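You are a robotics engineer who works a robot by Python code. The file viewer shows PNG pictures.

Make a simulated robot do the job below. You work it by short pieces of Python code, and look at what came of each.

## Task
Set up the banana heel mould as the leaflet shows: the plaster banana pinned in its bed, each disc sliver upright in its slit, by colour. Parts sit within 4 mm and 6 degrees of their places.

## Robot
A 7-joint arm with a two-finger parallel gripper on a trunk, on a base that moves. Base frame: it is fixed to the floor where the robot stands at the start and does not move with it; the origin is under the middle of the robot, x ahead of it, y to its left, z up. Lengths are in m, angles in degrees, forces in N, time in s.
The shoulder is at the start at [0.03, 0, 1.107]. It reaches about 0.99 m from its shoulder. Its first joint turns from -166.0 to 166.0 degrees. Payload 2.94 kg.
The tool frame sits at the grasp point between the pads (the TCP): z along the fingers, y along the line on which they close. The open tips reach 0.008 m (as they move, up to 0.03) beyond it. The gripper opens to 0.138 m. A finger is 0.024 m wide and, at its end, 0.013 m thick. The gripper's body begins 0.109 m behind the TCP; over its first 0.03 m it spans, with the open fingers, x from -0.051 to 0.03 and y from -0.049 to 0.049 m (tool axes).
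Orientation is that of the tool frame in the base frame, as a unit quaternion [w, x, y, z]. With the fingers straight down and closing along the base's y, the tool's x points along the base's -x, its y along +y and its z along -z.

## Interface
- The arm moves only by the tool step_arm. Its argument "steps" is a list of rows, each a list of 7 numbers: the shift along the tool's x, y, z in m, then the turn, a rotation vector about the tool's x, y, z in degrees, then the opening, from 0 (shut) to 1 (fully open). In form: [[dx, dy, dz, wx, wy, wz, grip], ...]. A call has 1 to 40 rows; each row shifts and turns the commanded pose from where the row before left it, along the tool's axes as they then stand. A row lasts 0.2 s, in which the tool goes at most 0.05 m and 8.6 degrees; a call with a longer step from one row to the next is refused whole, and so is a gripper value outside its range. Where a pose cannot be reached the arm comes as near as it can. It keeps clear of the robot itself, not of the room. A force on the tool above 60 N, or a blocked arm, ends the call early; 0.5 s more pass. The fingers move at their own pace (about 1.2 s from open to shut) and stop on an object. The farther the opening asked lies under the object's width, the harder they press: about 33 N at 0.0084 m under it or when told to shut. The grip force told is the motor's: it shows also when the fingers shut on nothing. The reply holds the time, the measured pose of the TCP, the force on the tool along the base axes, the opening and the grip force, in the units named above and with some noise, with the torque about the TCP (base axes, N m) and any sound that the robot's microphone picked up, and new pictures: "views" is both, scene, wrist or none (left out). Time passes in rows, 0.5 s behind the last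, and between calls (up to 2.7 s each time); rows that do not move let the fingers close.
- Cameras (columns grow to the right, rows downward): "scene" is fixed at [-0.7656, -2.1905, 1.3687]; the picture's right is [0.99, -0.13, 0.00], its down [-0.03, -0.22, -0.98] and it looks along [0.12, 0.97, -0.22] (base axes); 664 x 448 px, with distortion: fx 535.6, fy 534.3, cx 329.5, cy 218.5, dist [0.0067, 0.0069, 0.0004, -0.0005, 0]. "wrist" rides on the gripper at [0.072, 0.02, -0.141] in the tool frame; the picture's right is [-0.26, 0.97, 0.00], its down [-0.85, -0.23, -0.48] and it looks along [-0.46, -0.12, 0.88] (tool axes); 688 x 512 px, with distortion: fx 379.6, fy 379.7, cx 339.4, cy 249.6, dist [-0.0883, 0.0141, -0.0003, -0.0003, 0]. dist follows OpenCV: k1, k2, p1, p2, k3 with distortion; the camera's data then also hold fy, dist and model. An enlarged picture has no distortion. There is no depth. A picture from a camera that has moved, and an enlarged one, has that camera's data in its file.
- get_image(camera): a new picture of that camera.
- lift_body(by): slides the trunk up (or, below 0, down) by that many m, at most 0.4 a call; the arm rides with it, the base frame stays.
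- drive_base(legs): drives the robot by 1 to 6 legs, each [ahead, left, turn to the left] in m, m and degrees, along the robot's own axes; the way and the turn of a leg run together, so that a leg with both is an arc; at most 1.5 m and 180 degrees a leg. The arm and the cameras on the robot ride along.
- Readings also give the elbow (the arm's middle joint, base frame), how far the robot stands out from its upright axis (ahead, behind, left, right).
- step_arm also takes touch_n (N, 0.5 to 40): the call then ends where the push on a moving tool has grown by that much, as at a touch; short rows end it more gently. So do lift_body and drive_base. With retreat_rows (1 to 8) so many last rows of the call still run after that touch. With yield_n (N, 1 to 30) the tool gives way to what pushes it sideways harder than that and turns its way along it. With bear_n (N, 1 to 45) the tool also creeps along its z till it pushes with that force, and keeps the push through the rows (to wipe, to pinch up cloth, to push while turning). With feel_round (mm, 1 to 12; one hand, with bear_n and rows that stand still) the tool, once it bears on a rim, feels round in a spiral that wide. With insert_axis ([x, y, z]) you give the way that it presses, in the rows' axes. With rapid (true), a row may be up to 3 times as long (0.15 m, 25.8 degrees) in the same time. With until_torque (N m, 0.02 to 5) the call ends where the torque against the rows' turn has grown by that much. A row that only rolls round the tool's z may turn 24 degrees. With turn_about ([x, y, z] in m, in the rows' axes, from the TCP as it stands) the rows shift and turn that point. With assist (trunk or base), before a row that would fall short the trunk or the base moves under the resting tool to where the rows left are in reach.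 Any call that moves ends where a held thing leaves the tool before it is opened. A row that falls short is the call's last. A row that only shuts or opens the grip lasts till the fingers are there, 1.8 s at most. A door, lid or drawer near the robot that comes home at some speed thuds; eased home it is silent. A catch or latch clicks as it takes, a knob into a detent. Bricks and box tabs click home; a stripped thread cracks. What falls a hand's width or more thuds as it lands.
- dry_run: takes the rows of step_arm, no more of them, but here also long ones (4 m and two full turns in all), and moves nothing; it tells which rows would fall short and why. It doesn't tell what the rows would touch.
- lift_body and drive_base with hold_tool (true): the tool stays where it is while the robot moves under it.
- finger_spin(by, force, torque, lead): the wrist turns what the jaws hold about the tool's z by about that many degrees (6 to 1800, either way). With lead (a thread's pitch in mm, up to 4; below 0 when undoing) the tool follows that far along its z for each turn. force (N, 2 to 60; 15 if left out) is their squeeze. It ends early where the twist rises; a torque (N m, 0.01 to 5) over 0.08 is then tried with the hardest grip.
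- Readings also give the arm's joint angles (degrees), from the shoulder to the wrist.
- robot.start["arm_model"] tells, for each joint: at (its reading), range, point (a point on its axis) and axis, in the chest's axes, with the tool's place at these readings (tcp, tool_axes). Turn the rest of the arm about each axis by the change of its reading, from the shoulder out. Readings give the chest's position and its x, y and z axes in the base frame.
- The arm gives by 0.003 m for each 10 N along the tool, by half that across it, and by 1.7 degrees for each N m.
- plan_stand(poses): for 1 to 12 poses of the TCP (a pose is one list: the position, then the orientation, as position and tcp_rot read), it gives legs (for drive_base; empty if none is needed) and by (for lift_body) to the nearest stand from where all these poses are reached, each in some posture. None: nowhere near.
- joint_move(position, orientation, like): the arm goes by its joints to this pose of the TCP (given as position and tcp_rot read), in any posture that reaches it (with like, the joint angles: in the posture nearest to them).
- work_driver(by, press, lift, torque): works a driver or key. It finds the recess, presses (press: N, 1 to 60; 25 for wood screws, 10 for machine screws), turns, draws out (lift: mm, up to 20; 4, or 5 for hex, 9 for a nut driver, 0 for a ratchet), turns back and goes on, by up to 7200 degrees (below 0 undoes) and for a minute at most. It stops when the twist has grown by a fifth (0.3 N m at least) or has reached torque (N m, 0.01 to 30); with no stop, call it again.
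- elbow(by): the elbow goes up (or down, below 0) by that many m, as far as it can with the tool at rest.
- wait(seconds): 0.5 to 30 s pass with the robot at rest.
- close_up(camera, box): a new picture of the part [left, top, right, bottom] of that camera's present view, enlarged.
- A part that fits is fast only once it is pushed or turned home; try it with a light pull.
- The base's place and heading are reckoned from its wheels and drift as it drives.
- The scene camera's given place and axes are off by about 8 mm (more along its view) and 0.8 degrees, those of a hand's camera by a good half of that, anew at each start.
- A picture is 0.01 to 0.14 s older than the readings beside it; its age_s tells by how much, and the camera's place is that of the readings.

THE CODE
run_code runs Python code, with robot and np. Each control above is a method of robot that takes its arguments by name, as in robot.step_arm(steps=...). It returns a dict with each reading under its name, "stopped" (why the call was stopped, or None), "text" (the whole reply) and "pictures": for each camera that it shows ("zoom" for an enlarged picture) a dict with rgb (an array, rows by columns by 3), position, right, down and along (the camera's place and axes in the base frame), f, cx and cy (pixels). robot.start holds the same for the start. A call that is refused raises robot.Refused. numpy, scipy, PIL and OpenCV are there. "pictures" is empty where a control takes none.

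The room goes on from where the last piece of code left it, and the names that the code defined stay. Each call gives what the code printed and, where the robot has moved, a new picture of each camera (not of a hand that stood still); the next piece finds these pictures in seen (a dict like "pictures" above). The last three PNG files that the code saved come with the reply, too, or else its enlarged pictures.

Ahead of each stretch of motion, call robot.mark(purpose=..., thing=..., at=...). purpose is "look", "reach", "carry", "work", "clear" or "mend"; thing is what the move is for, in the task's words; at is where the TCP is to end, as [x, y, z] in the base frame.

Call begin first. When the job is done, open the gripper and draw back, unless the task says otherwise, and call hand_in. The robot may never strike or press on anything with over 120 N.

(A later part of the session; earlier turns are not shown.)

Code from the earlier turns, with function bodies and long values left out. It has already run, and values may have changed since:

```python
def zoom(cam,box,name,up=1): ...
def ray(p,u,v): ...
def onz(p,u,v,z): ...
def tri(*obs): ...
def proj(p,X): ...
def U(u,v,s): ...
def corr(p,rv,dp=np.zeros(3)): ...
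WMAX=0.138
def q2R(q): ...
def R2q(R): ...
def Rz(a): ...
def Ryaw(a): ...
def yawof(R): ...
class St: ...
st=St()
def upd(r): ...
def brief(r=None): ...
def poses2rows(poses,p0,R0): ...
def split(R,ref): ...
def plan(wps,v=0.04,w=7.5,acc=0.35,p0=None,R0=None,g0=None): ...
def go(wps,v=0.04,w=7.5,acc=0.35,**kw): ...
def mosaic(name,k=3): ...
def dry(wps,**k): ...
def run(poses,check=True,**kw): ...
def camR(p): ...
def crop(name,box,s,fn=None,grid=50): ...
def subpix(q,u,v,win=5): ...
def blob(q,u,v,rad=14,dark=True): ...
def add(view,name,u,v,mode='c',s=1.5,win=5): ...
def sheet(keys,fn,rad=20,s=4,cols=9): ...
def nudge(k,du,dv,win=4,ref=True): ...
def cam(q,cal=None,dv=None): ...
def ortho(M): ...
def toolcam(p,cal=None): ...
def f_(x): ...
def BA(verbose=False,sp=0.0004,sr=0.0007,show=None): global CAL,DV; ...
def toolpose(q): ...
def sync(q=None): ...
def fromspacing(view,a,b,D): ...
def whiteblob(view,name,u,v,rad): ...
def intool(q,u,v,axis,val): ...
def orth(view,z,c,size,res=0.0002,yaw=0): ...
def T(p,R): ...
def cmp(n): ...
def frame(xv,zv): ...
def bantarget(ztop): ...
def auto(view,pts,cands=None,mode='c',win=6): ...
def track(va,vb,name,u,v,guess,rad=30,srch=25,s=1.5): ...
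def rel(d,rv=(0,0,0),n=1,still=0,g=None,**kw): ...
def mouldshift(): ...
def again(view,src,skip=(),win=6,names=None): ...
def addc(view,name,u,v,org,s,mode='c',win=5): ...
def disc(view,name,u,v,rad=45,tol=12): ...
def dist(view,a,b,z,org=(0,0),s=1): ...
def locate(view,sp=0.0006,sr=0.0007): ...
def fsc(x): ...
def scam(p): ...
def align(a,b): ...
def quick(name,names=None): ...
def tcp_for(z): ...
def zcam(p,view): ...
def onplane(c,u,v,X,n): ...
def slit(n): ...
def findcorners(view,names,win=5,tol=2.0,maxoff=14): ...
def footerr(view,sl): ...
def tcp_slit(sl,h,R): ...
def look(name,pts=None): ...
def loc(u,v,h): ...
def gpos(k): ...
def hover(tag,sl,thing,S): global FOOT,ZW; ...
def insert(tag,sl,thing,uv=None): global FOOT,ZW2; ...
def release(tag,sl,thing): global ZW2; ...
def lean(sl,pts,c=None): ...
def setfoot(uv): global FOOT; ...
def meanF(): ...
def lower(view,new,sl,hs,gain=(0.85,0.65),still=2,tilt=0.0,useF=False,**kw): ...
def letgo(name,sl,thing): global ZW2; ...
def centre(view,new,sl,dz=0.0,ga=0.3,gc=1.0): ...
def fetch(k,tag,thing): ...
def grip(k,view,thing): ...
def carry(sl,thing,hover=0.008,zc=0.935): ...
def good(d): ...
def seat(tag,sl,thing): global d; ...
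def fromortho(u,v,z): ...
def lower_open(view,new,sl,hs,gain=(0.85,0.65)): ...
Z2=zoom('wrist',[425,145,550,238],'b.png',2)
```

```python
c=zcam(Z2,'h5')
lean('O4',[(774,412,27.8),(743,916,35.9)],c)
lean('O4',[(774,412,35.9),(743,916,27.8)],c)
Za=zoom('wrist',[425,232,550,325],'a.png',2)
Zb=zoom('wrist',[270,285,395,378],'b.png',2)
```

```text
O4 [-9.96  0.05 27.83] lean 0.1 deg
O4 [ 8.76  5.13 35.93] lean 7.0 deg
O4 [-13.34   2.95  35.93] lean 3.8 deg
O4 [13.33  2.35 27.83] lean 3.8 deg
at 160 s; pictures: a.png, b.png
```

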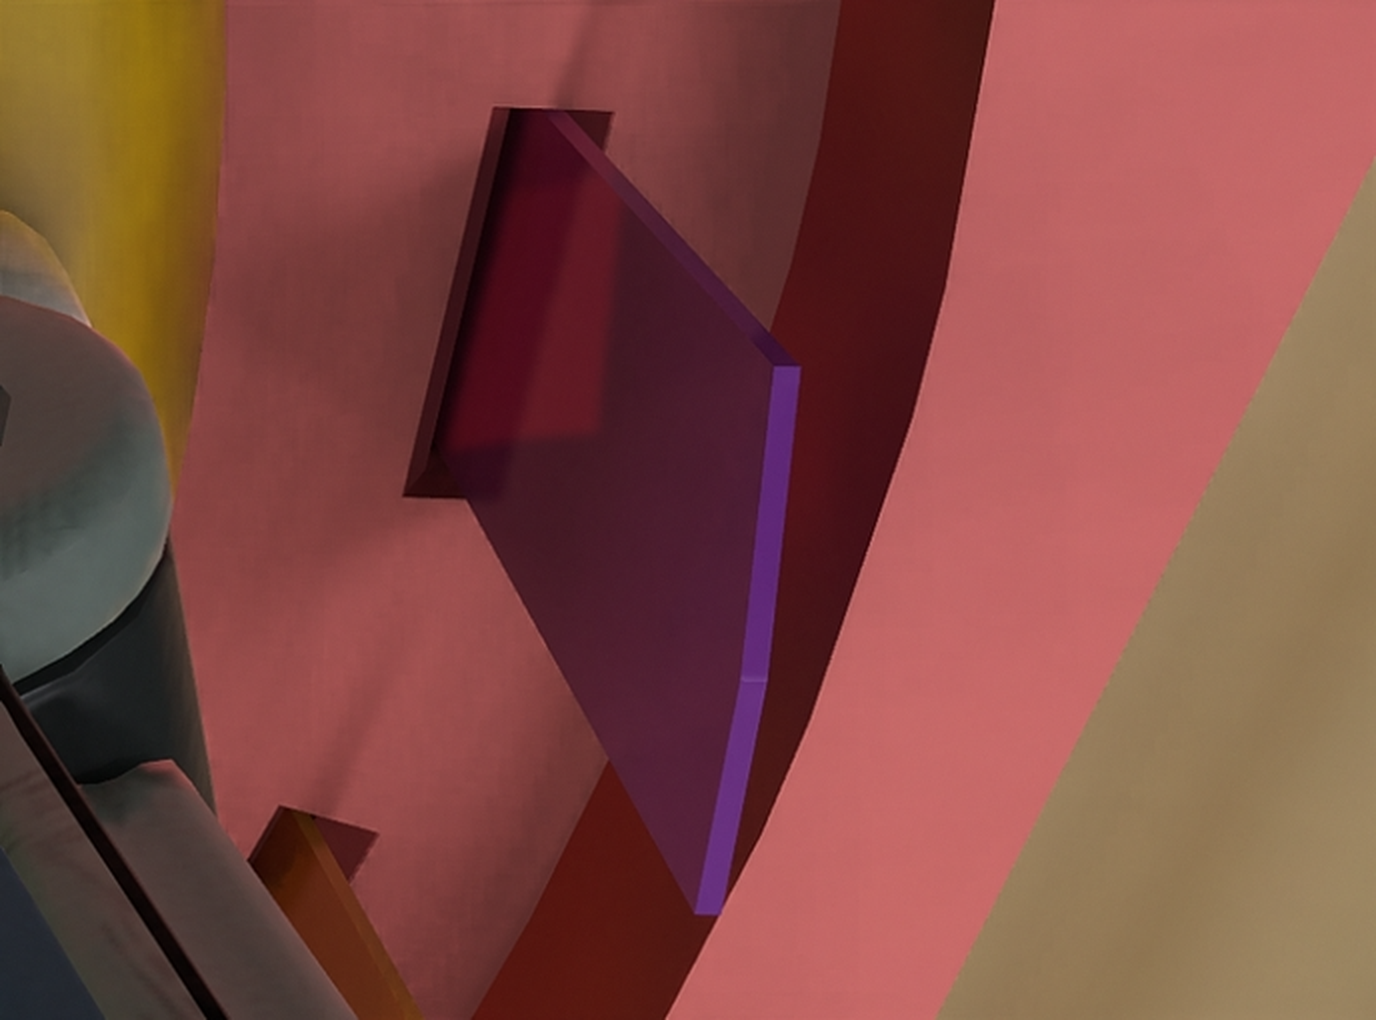

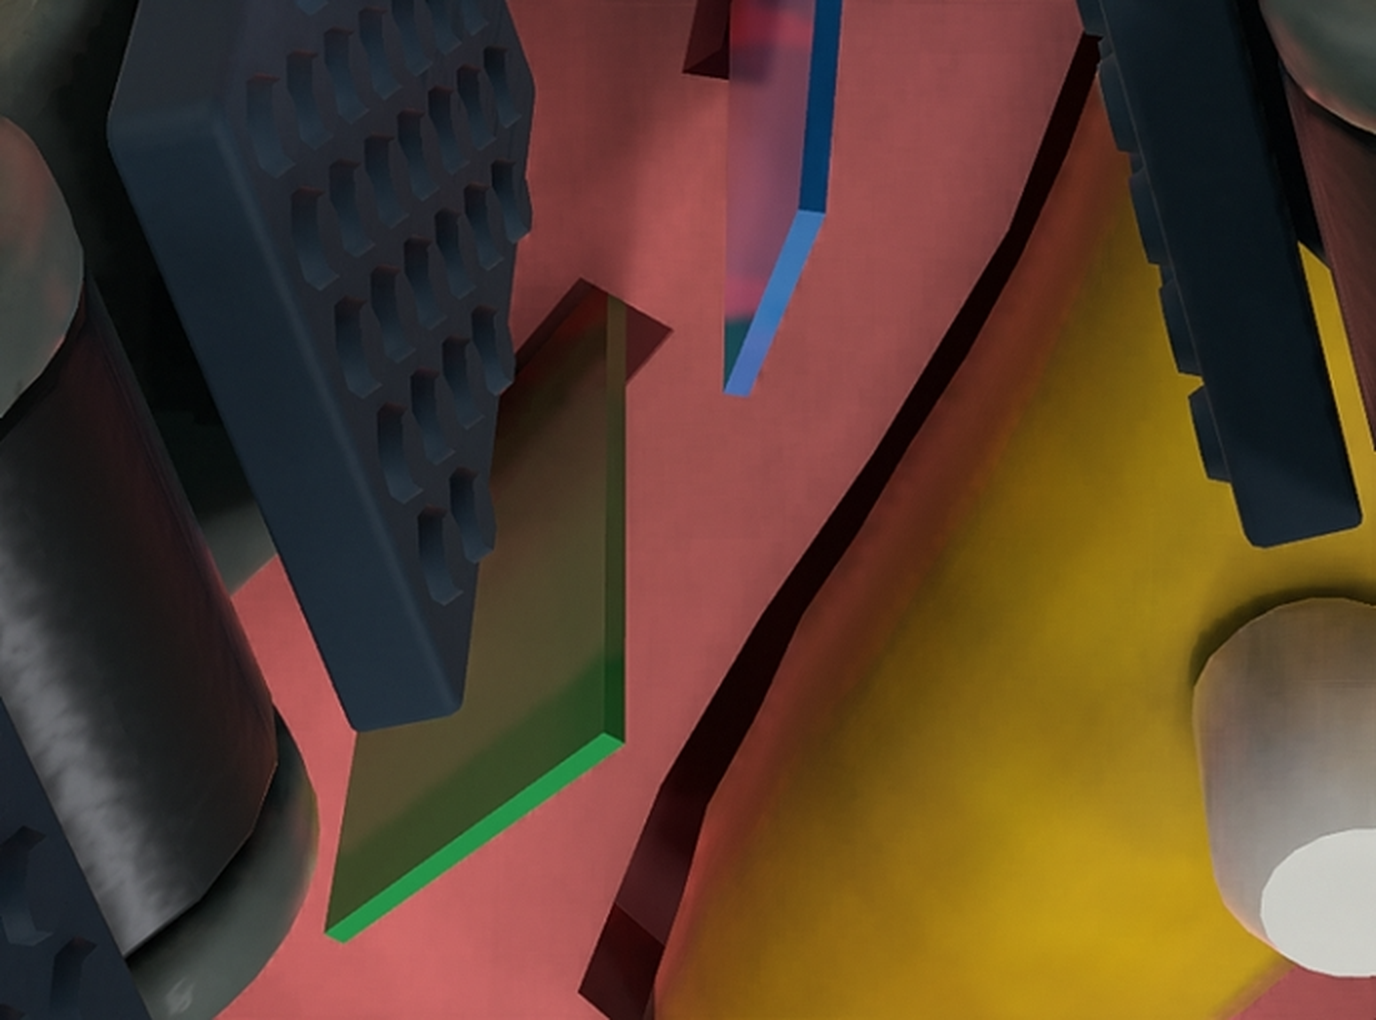

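```python
ca=zcam(Za,'h5');cb=zcam(Zb,'h5')
lean('O3',[(786,366,29.8),(707,914,36.6)],ca)
lean('I1',[(614,738,35.9),(335,937,27.8)],cb)
lean('I2',[(812,211,36.8),(737,394,25.8)],cb)
sync('h5')
robot.mark(purpose='clear',thing='banana heel mould',at=[0.45,-0.03,1.0])
go([(st.cp+[0,0,0.04],117.5,0.021),([0.45,-0.03,1.0],105,WMAX)],v=0.03,acc=0.3)
```

```text
O3 [-14.04  -0.51  29.83] lean -0.8 deg
O3 [12.26 -0.47 36.63] lean -0.6 deg
I1 [-13.21   0.51  35.93] lean 0.7 deg
I1 [13.36  0.51 27.83] lean 0.8 deg
I2 [-6.39  0.09 36.83] lean 0.1 deg
I2 [13.18  0.03 25.83] lean 0.0 deg
sync: pose [ 0.4822 -0.0242  0.8771] yaw 117.74 z [-0.0025 -0.0028 -1.    ] off cmd mm [ 1.04 -0.58  0.26] off reading [-0.03  0.13  0.55]
t 161.9 pos [0.45, -0.0292, 0.9995] yaw 104.95 z [ 0.0032 -0.0024 -1.    ] F [-0.3, -0.6, -0.1] T [0.0, 0.02, 0.01] w 0.1375 gf 0.1 stop None
   q [56.2, 24.8, 63.7, 112.5, -26.2, 58.6, -85.3] chest [0.0, -0.0002, 1.1065]
   rows 7 err mm [ 0.   0.8 -0.5] ["joints allow a turn about the tool's z of: [280.0, -120.0]"]
at 162 s; pictures: scene, wrist
```

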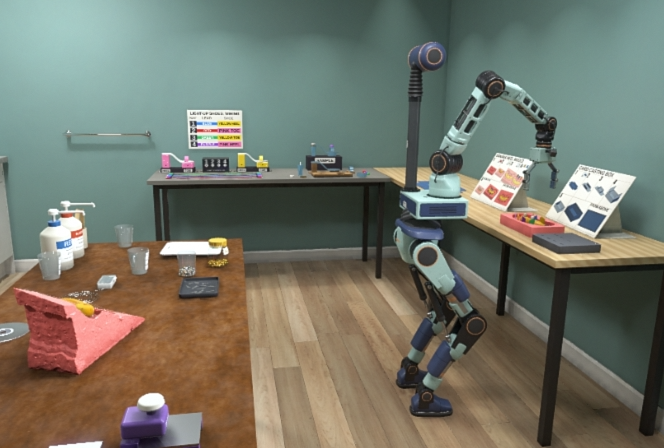

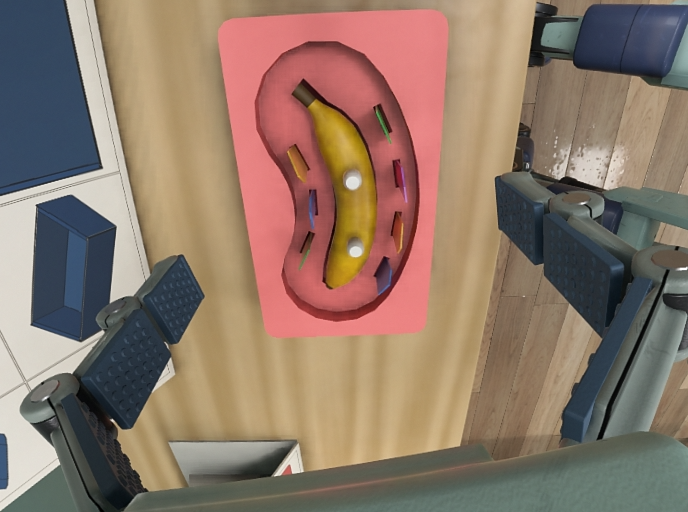

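```python
look('fin2')
Za=zoom('wrist',[270,95,430,214],'a.png',2)
Zb=zoom('wrist',[270,190,430,309],'b.png',2)
Zc=zoom('scene',[455,145,555,215],'c.png',2)
```

```text
mosaic fin2 pose spread [0. 0. 0.] 2.220446049250313e-16 
fin2 corners 19 offset [ 1.  -1.1]
locate fin2 19 rms 0.57 dv [ 0.17  0.15 -0.19] [-0.002 -0.009  0.007] tool-cmd mm [-0.3   1.22  0.32] [ 0.03 -0.15 -0.05]
at 162 s; pictures: a.png, b.png, c.png
```

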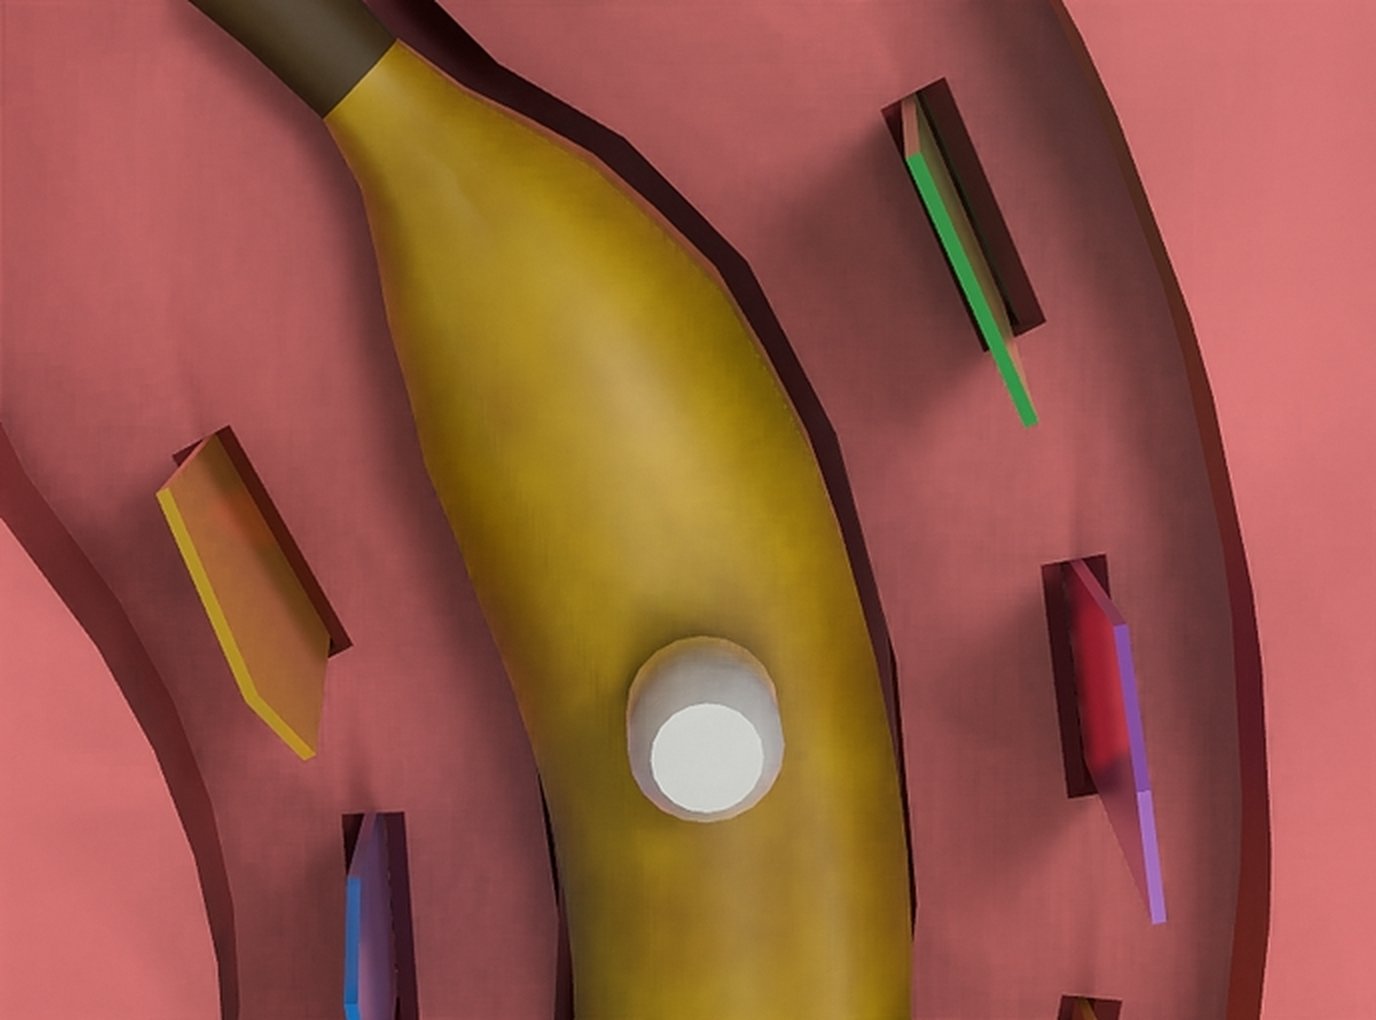

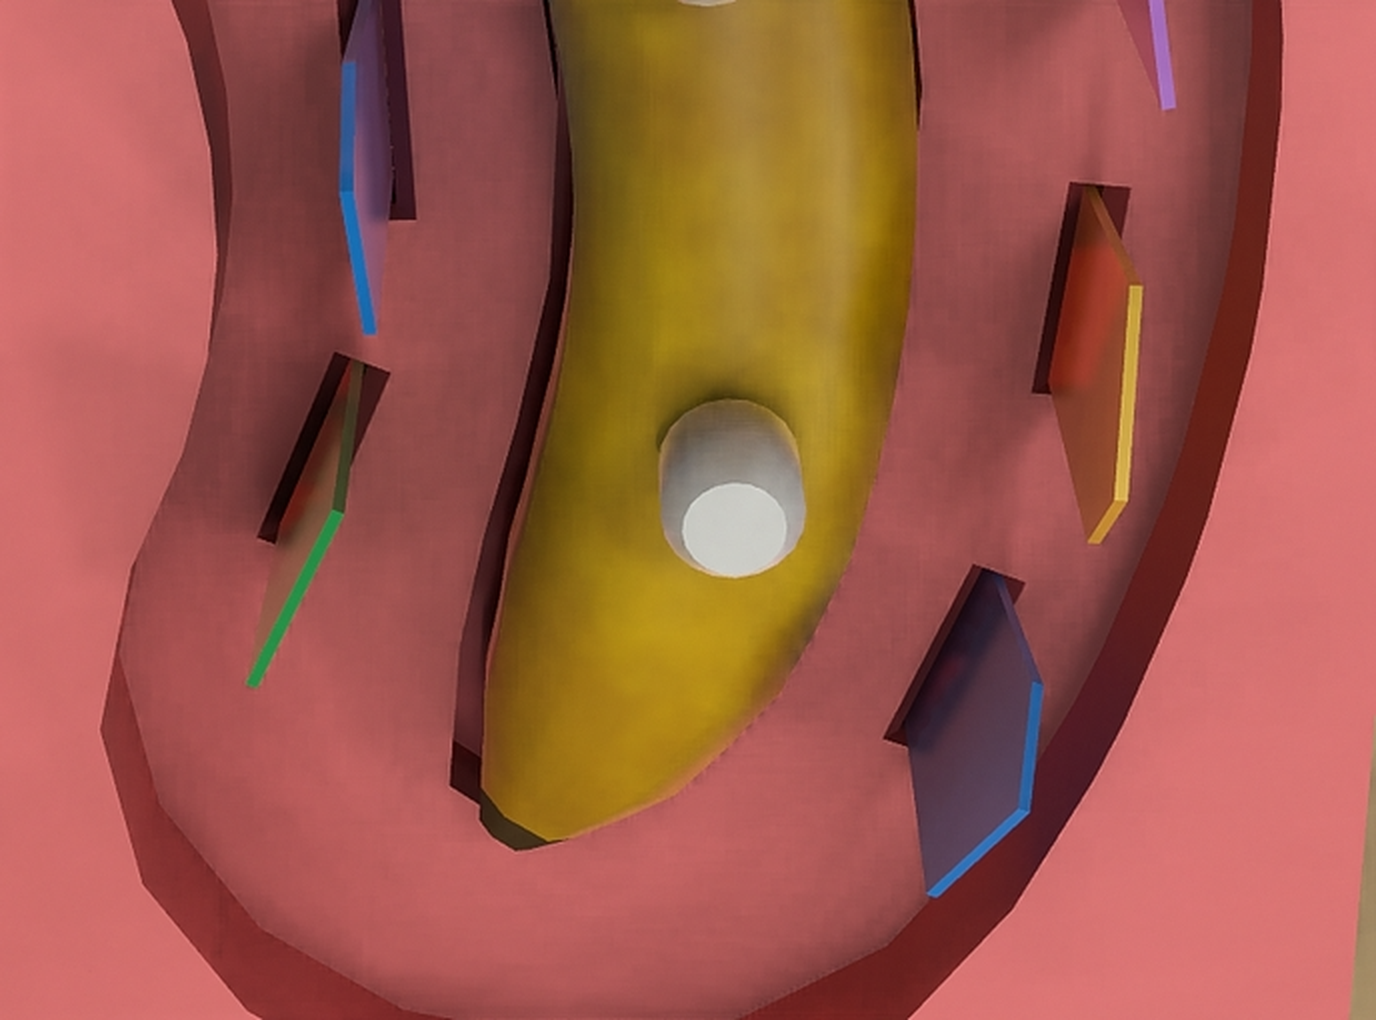

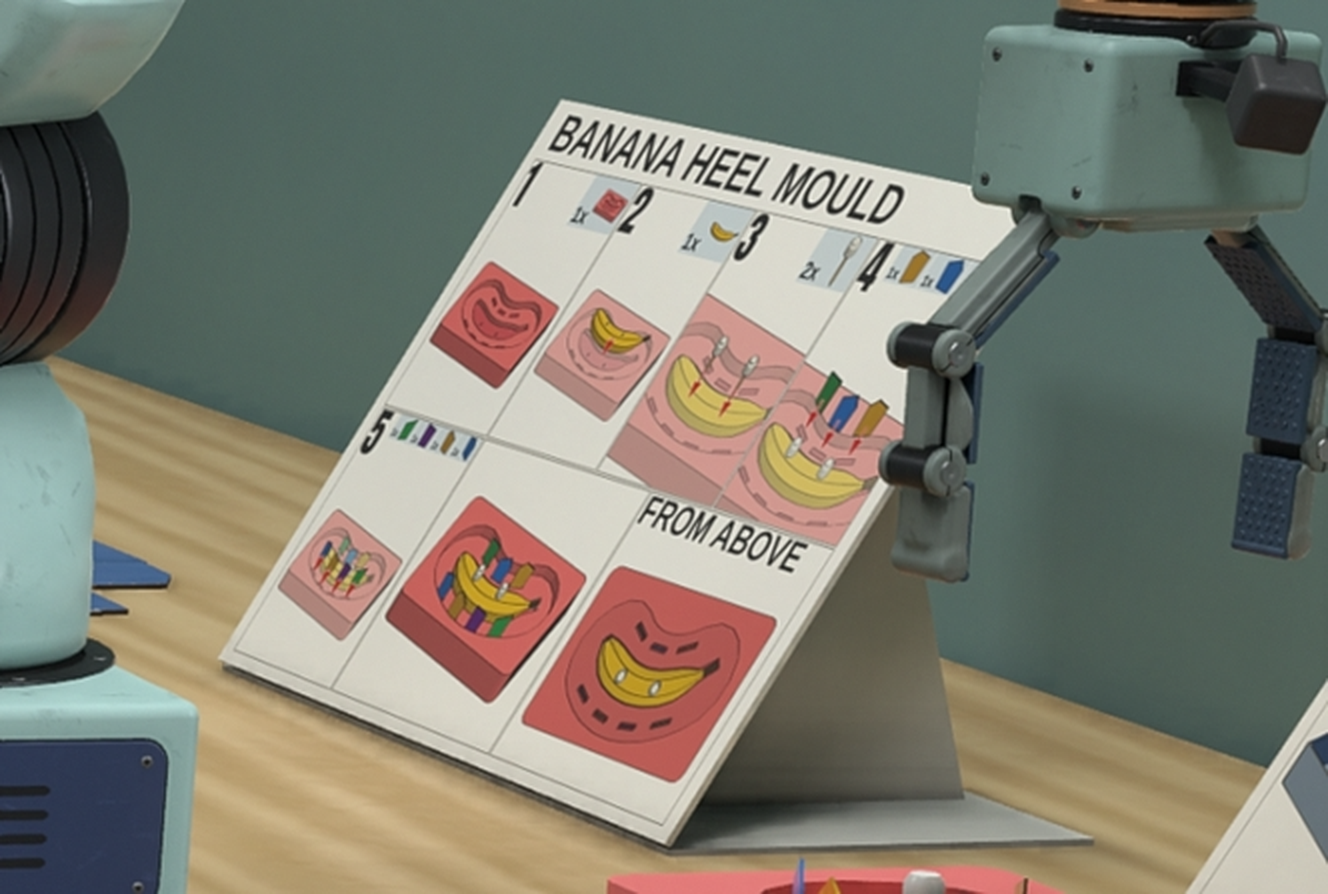

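```python
ca=zcam(Za,'fin2');cb=zcam(Zb,'fin2')
lean('I3',[(163,491,26.8),(252,700,37.7),(311,757,30)],ca)
lean('O4',[(914,156,35.9),(1032,425,27.8)],ca)
lean('O3',[(1121,625,29.8),(1159,922,36.6)],ca)
lean('I2',[(348,63,24.3),(347,191,36.8),(370,334,25.8)],cb)
lean('I1',[(338,512,35.9),(253,686,27.8)],cb)
lean('O2',[(1136,286,26.8),(1121,500,37.7),(1094,543,30)],cb)
lean('O1',[(1038,683,24.3),(1025,811,36.8),(932,895,25.8)],cb)
```

```text
I3 [-13.76  -0.54  26.83] lean -0.9 deg
I3 [ 3.92 -0.54 37.73] lean -0.7 deg
I3 [12.77 -0.77 30.03] lean -1.2 deg
O4 [-13.23   2.85  35.93] lean 3.7 deg
O4 [13.3   2.4  27.83] lean 3.9 deg
O3 [-14.06  -0.55  29.83] lean -0.9 deg
O3 [12.07 -0.3  36.63] lean -0.4 deg
I2 [-14.21   0.17  24.33] lean 0.3 deg
I2 [-6.51  0.06 36.83] lean 0.1 deg
I2 [13.06  0.13 25.83] lean 0.2 deg
I1 [-13.27   0.55  35.93] lean 0.7 deg
I1 [13.3   0.46 27.83] lean 0.7 deg
O2 [-12.75   0.37  26.83] lean 0.6 deg
O2 [ 4.8   0.34 37.73] lean 0.4 deg
O2 [13.78  0.34 30.03] lean 0.5 deg
O1 [-13.13  -0.91  24.31] lean -1.7 deg
O1 [-5.27 -1.51 36.81] lean -1.9 deg
O1 [14.25 -1.22 25.81] lean -2.1 deg
at 162 s; pictures: none, as the robot has not moved
```

Request:
hand_in()

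```text
Handed in.
```

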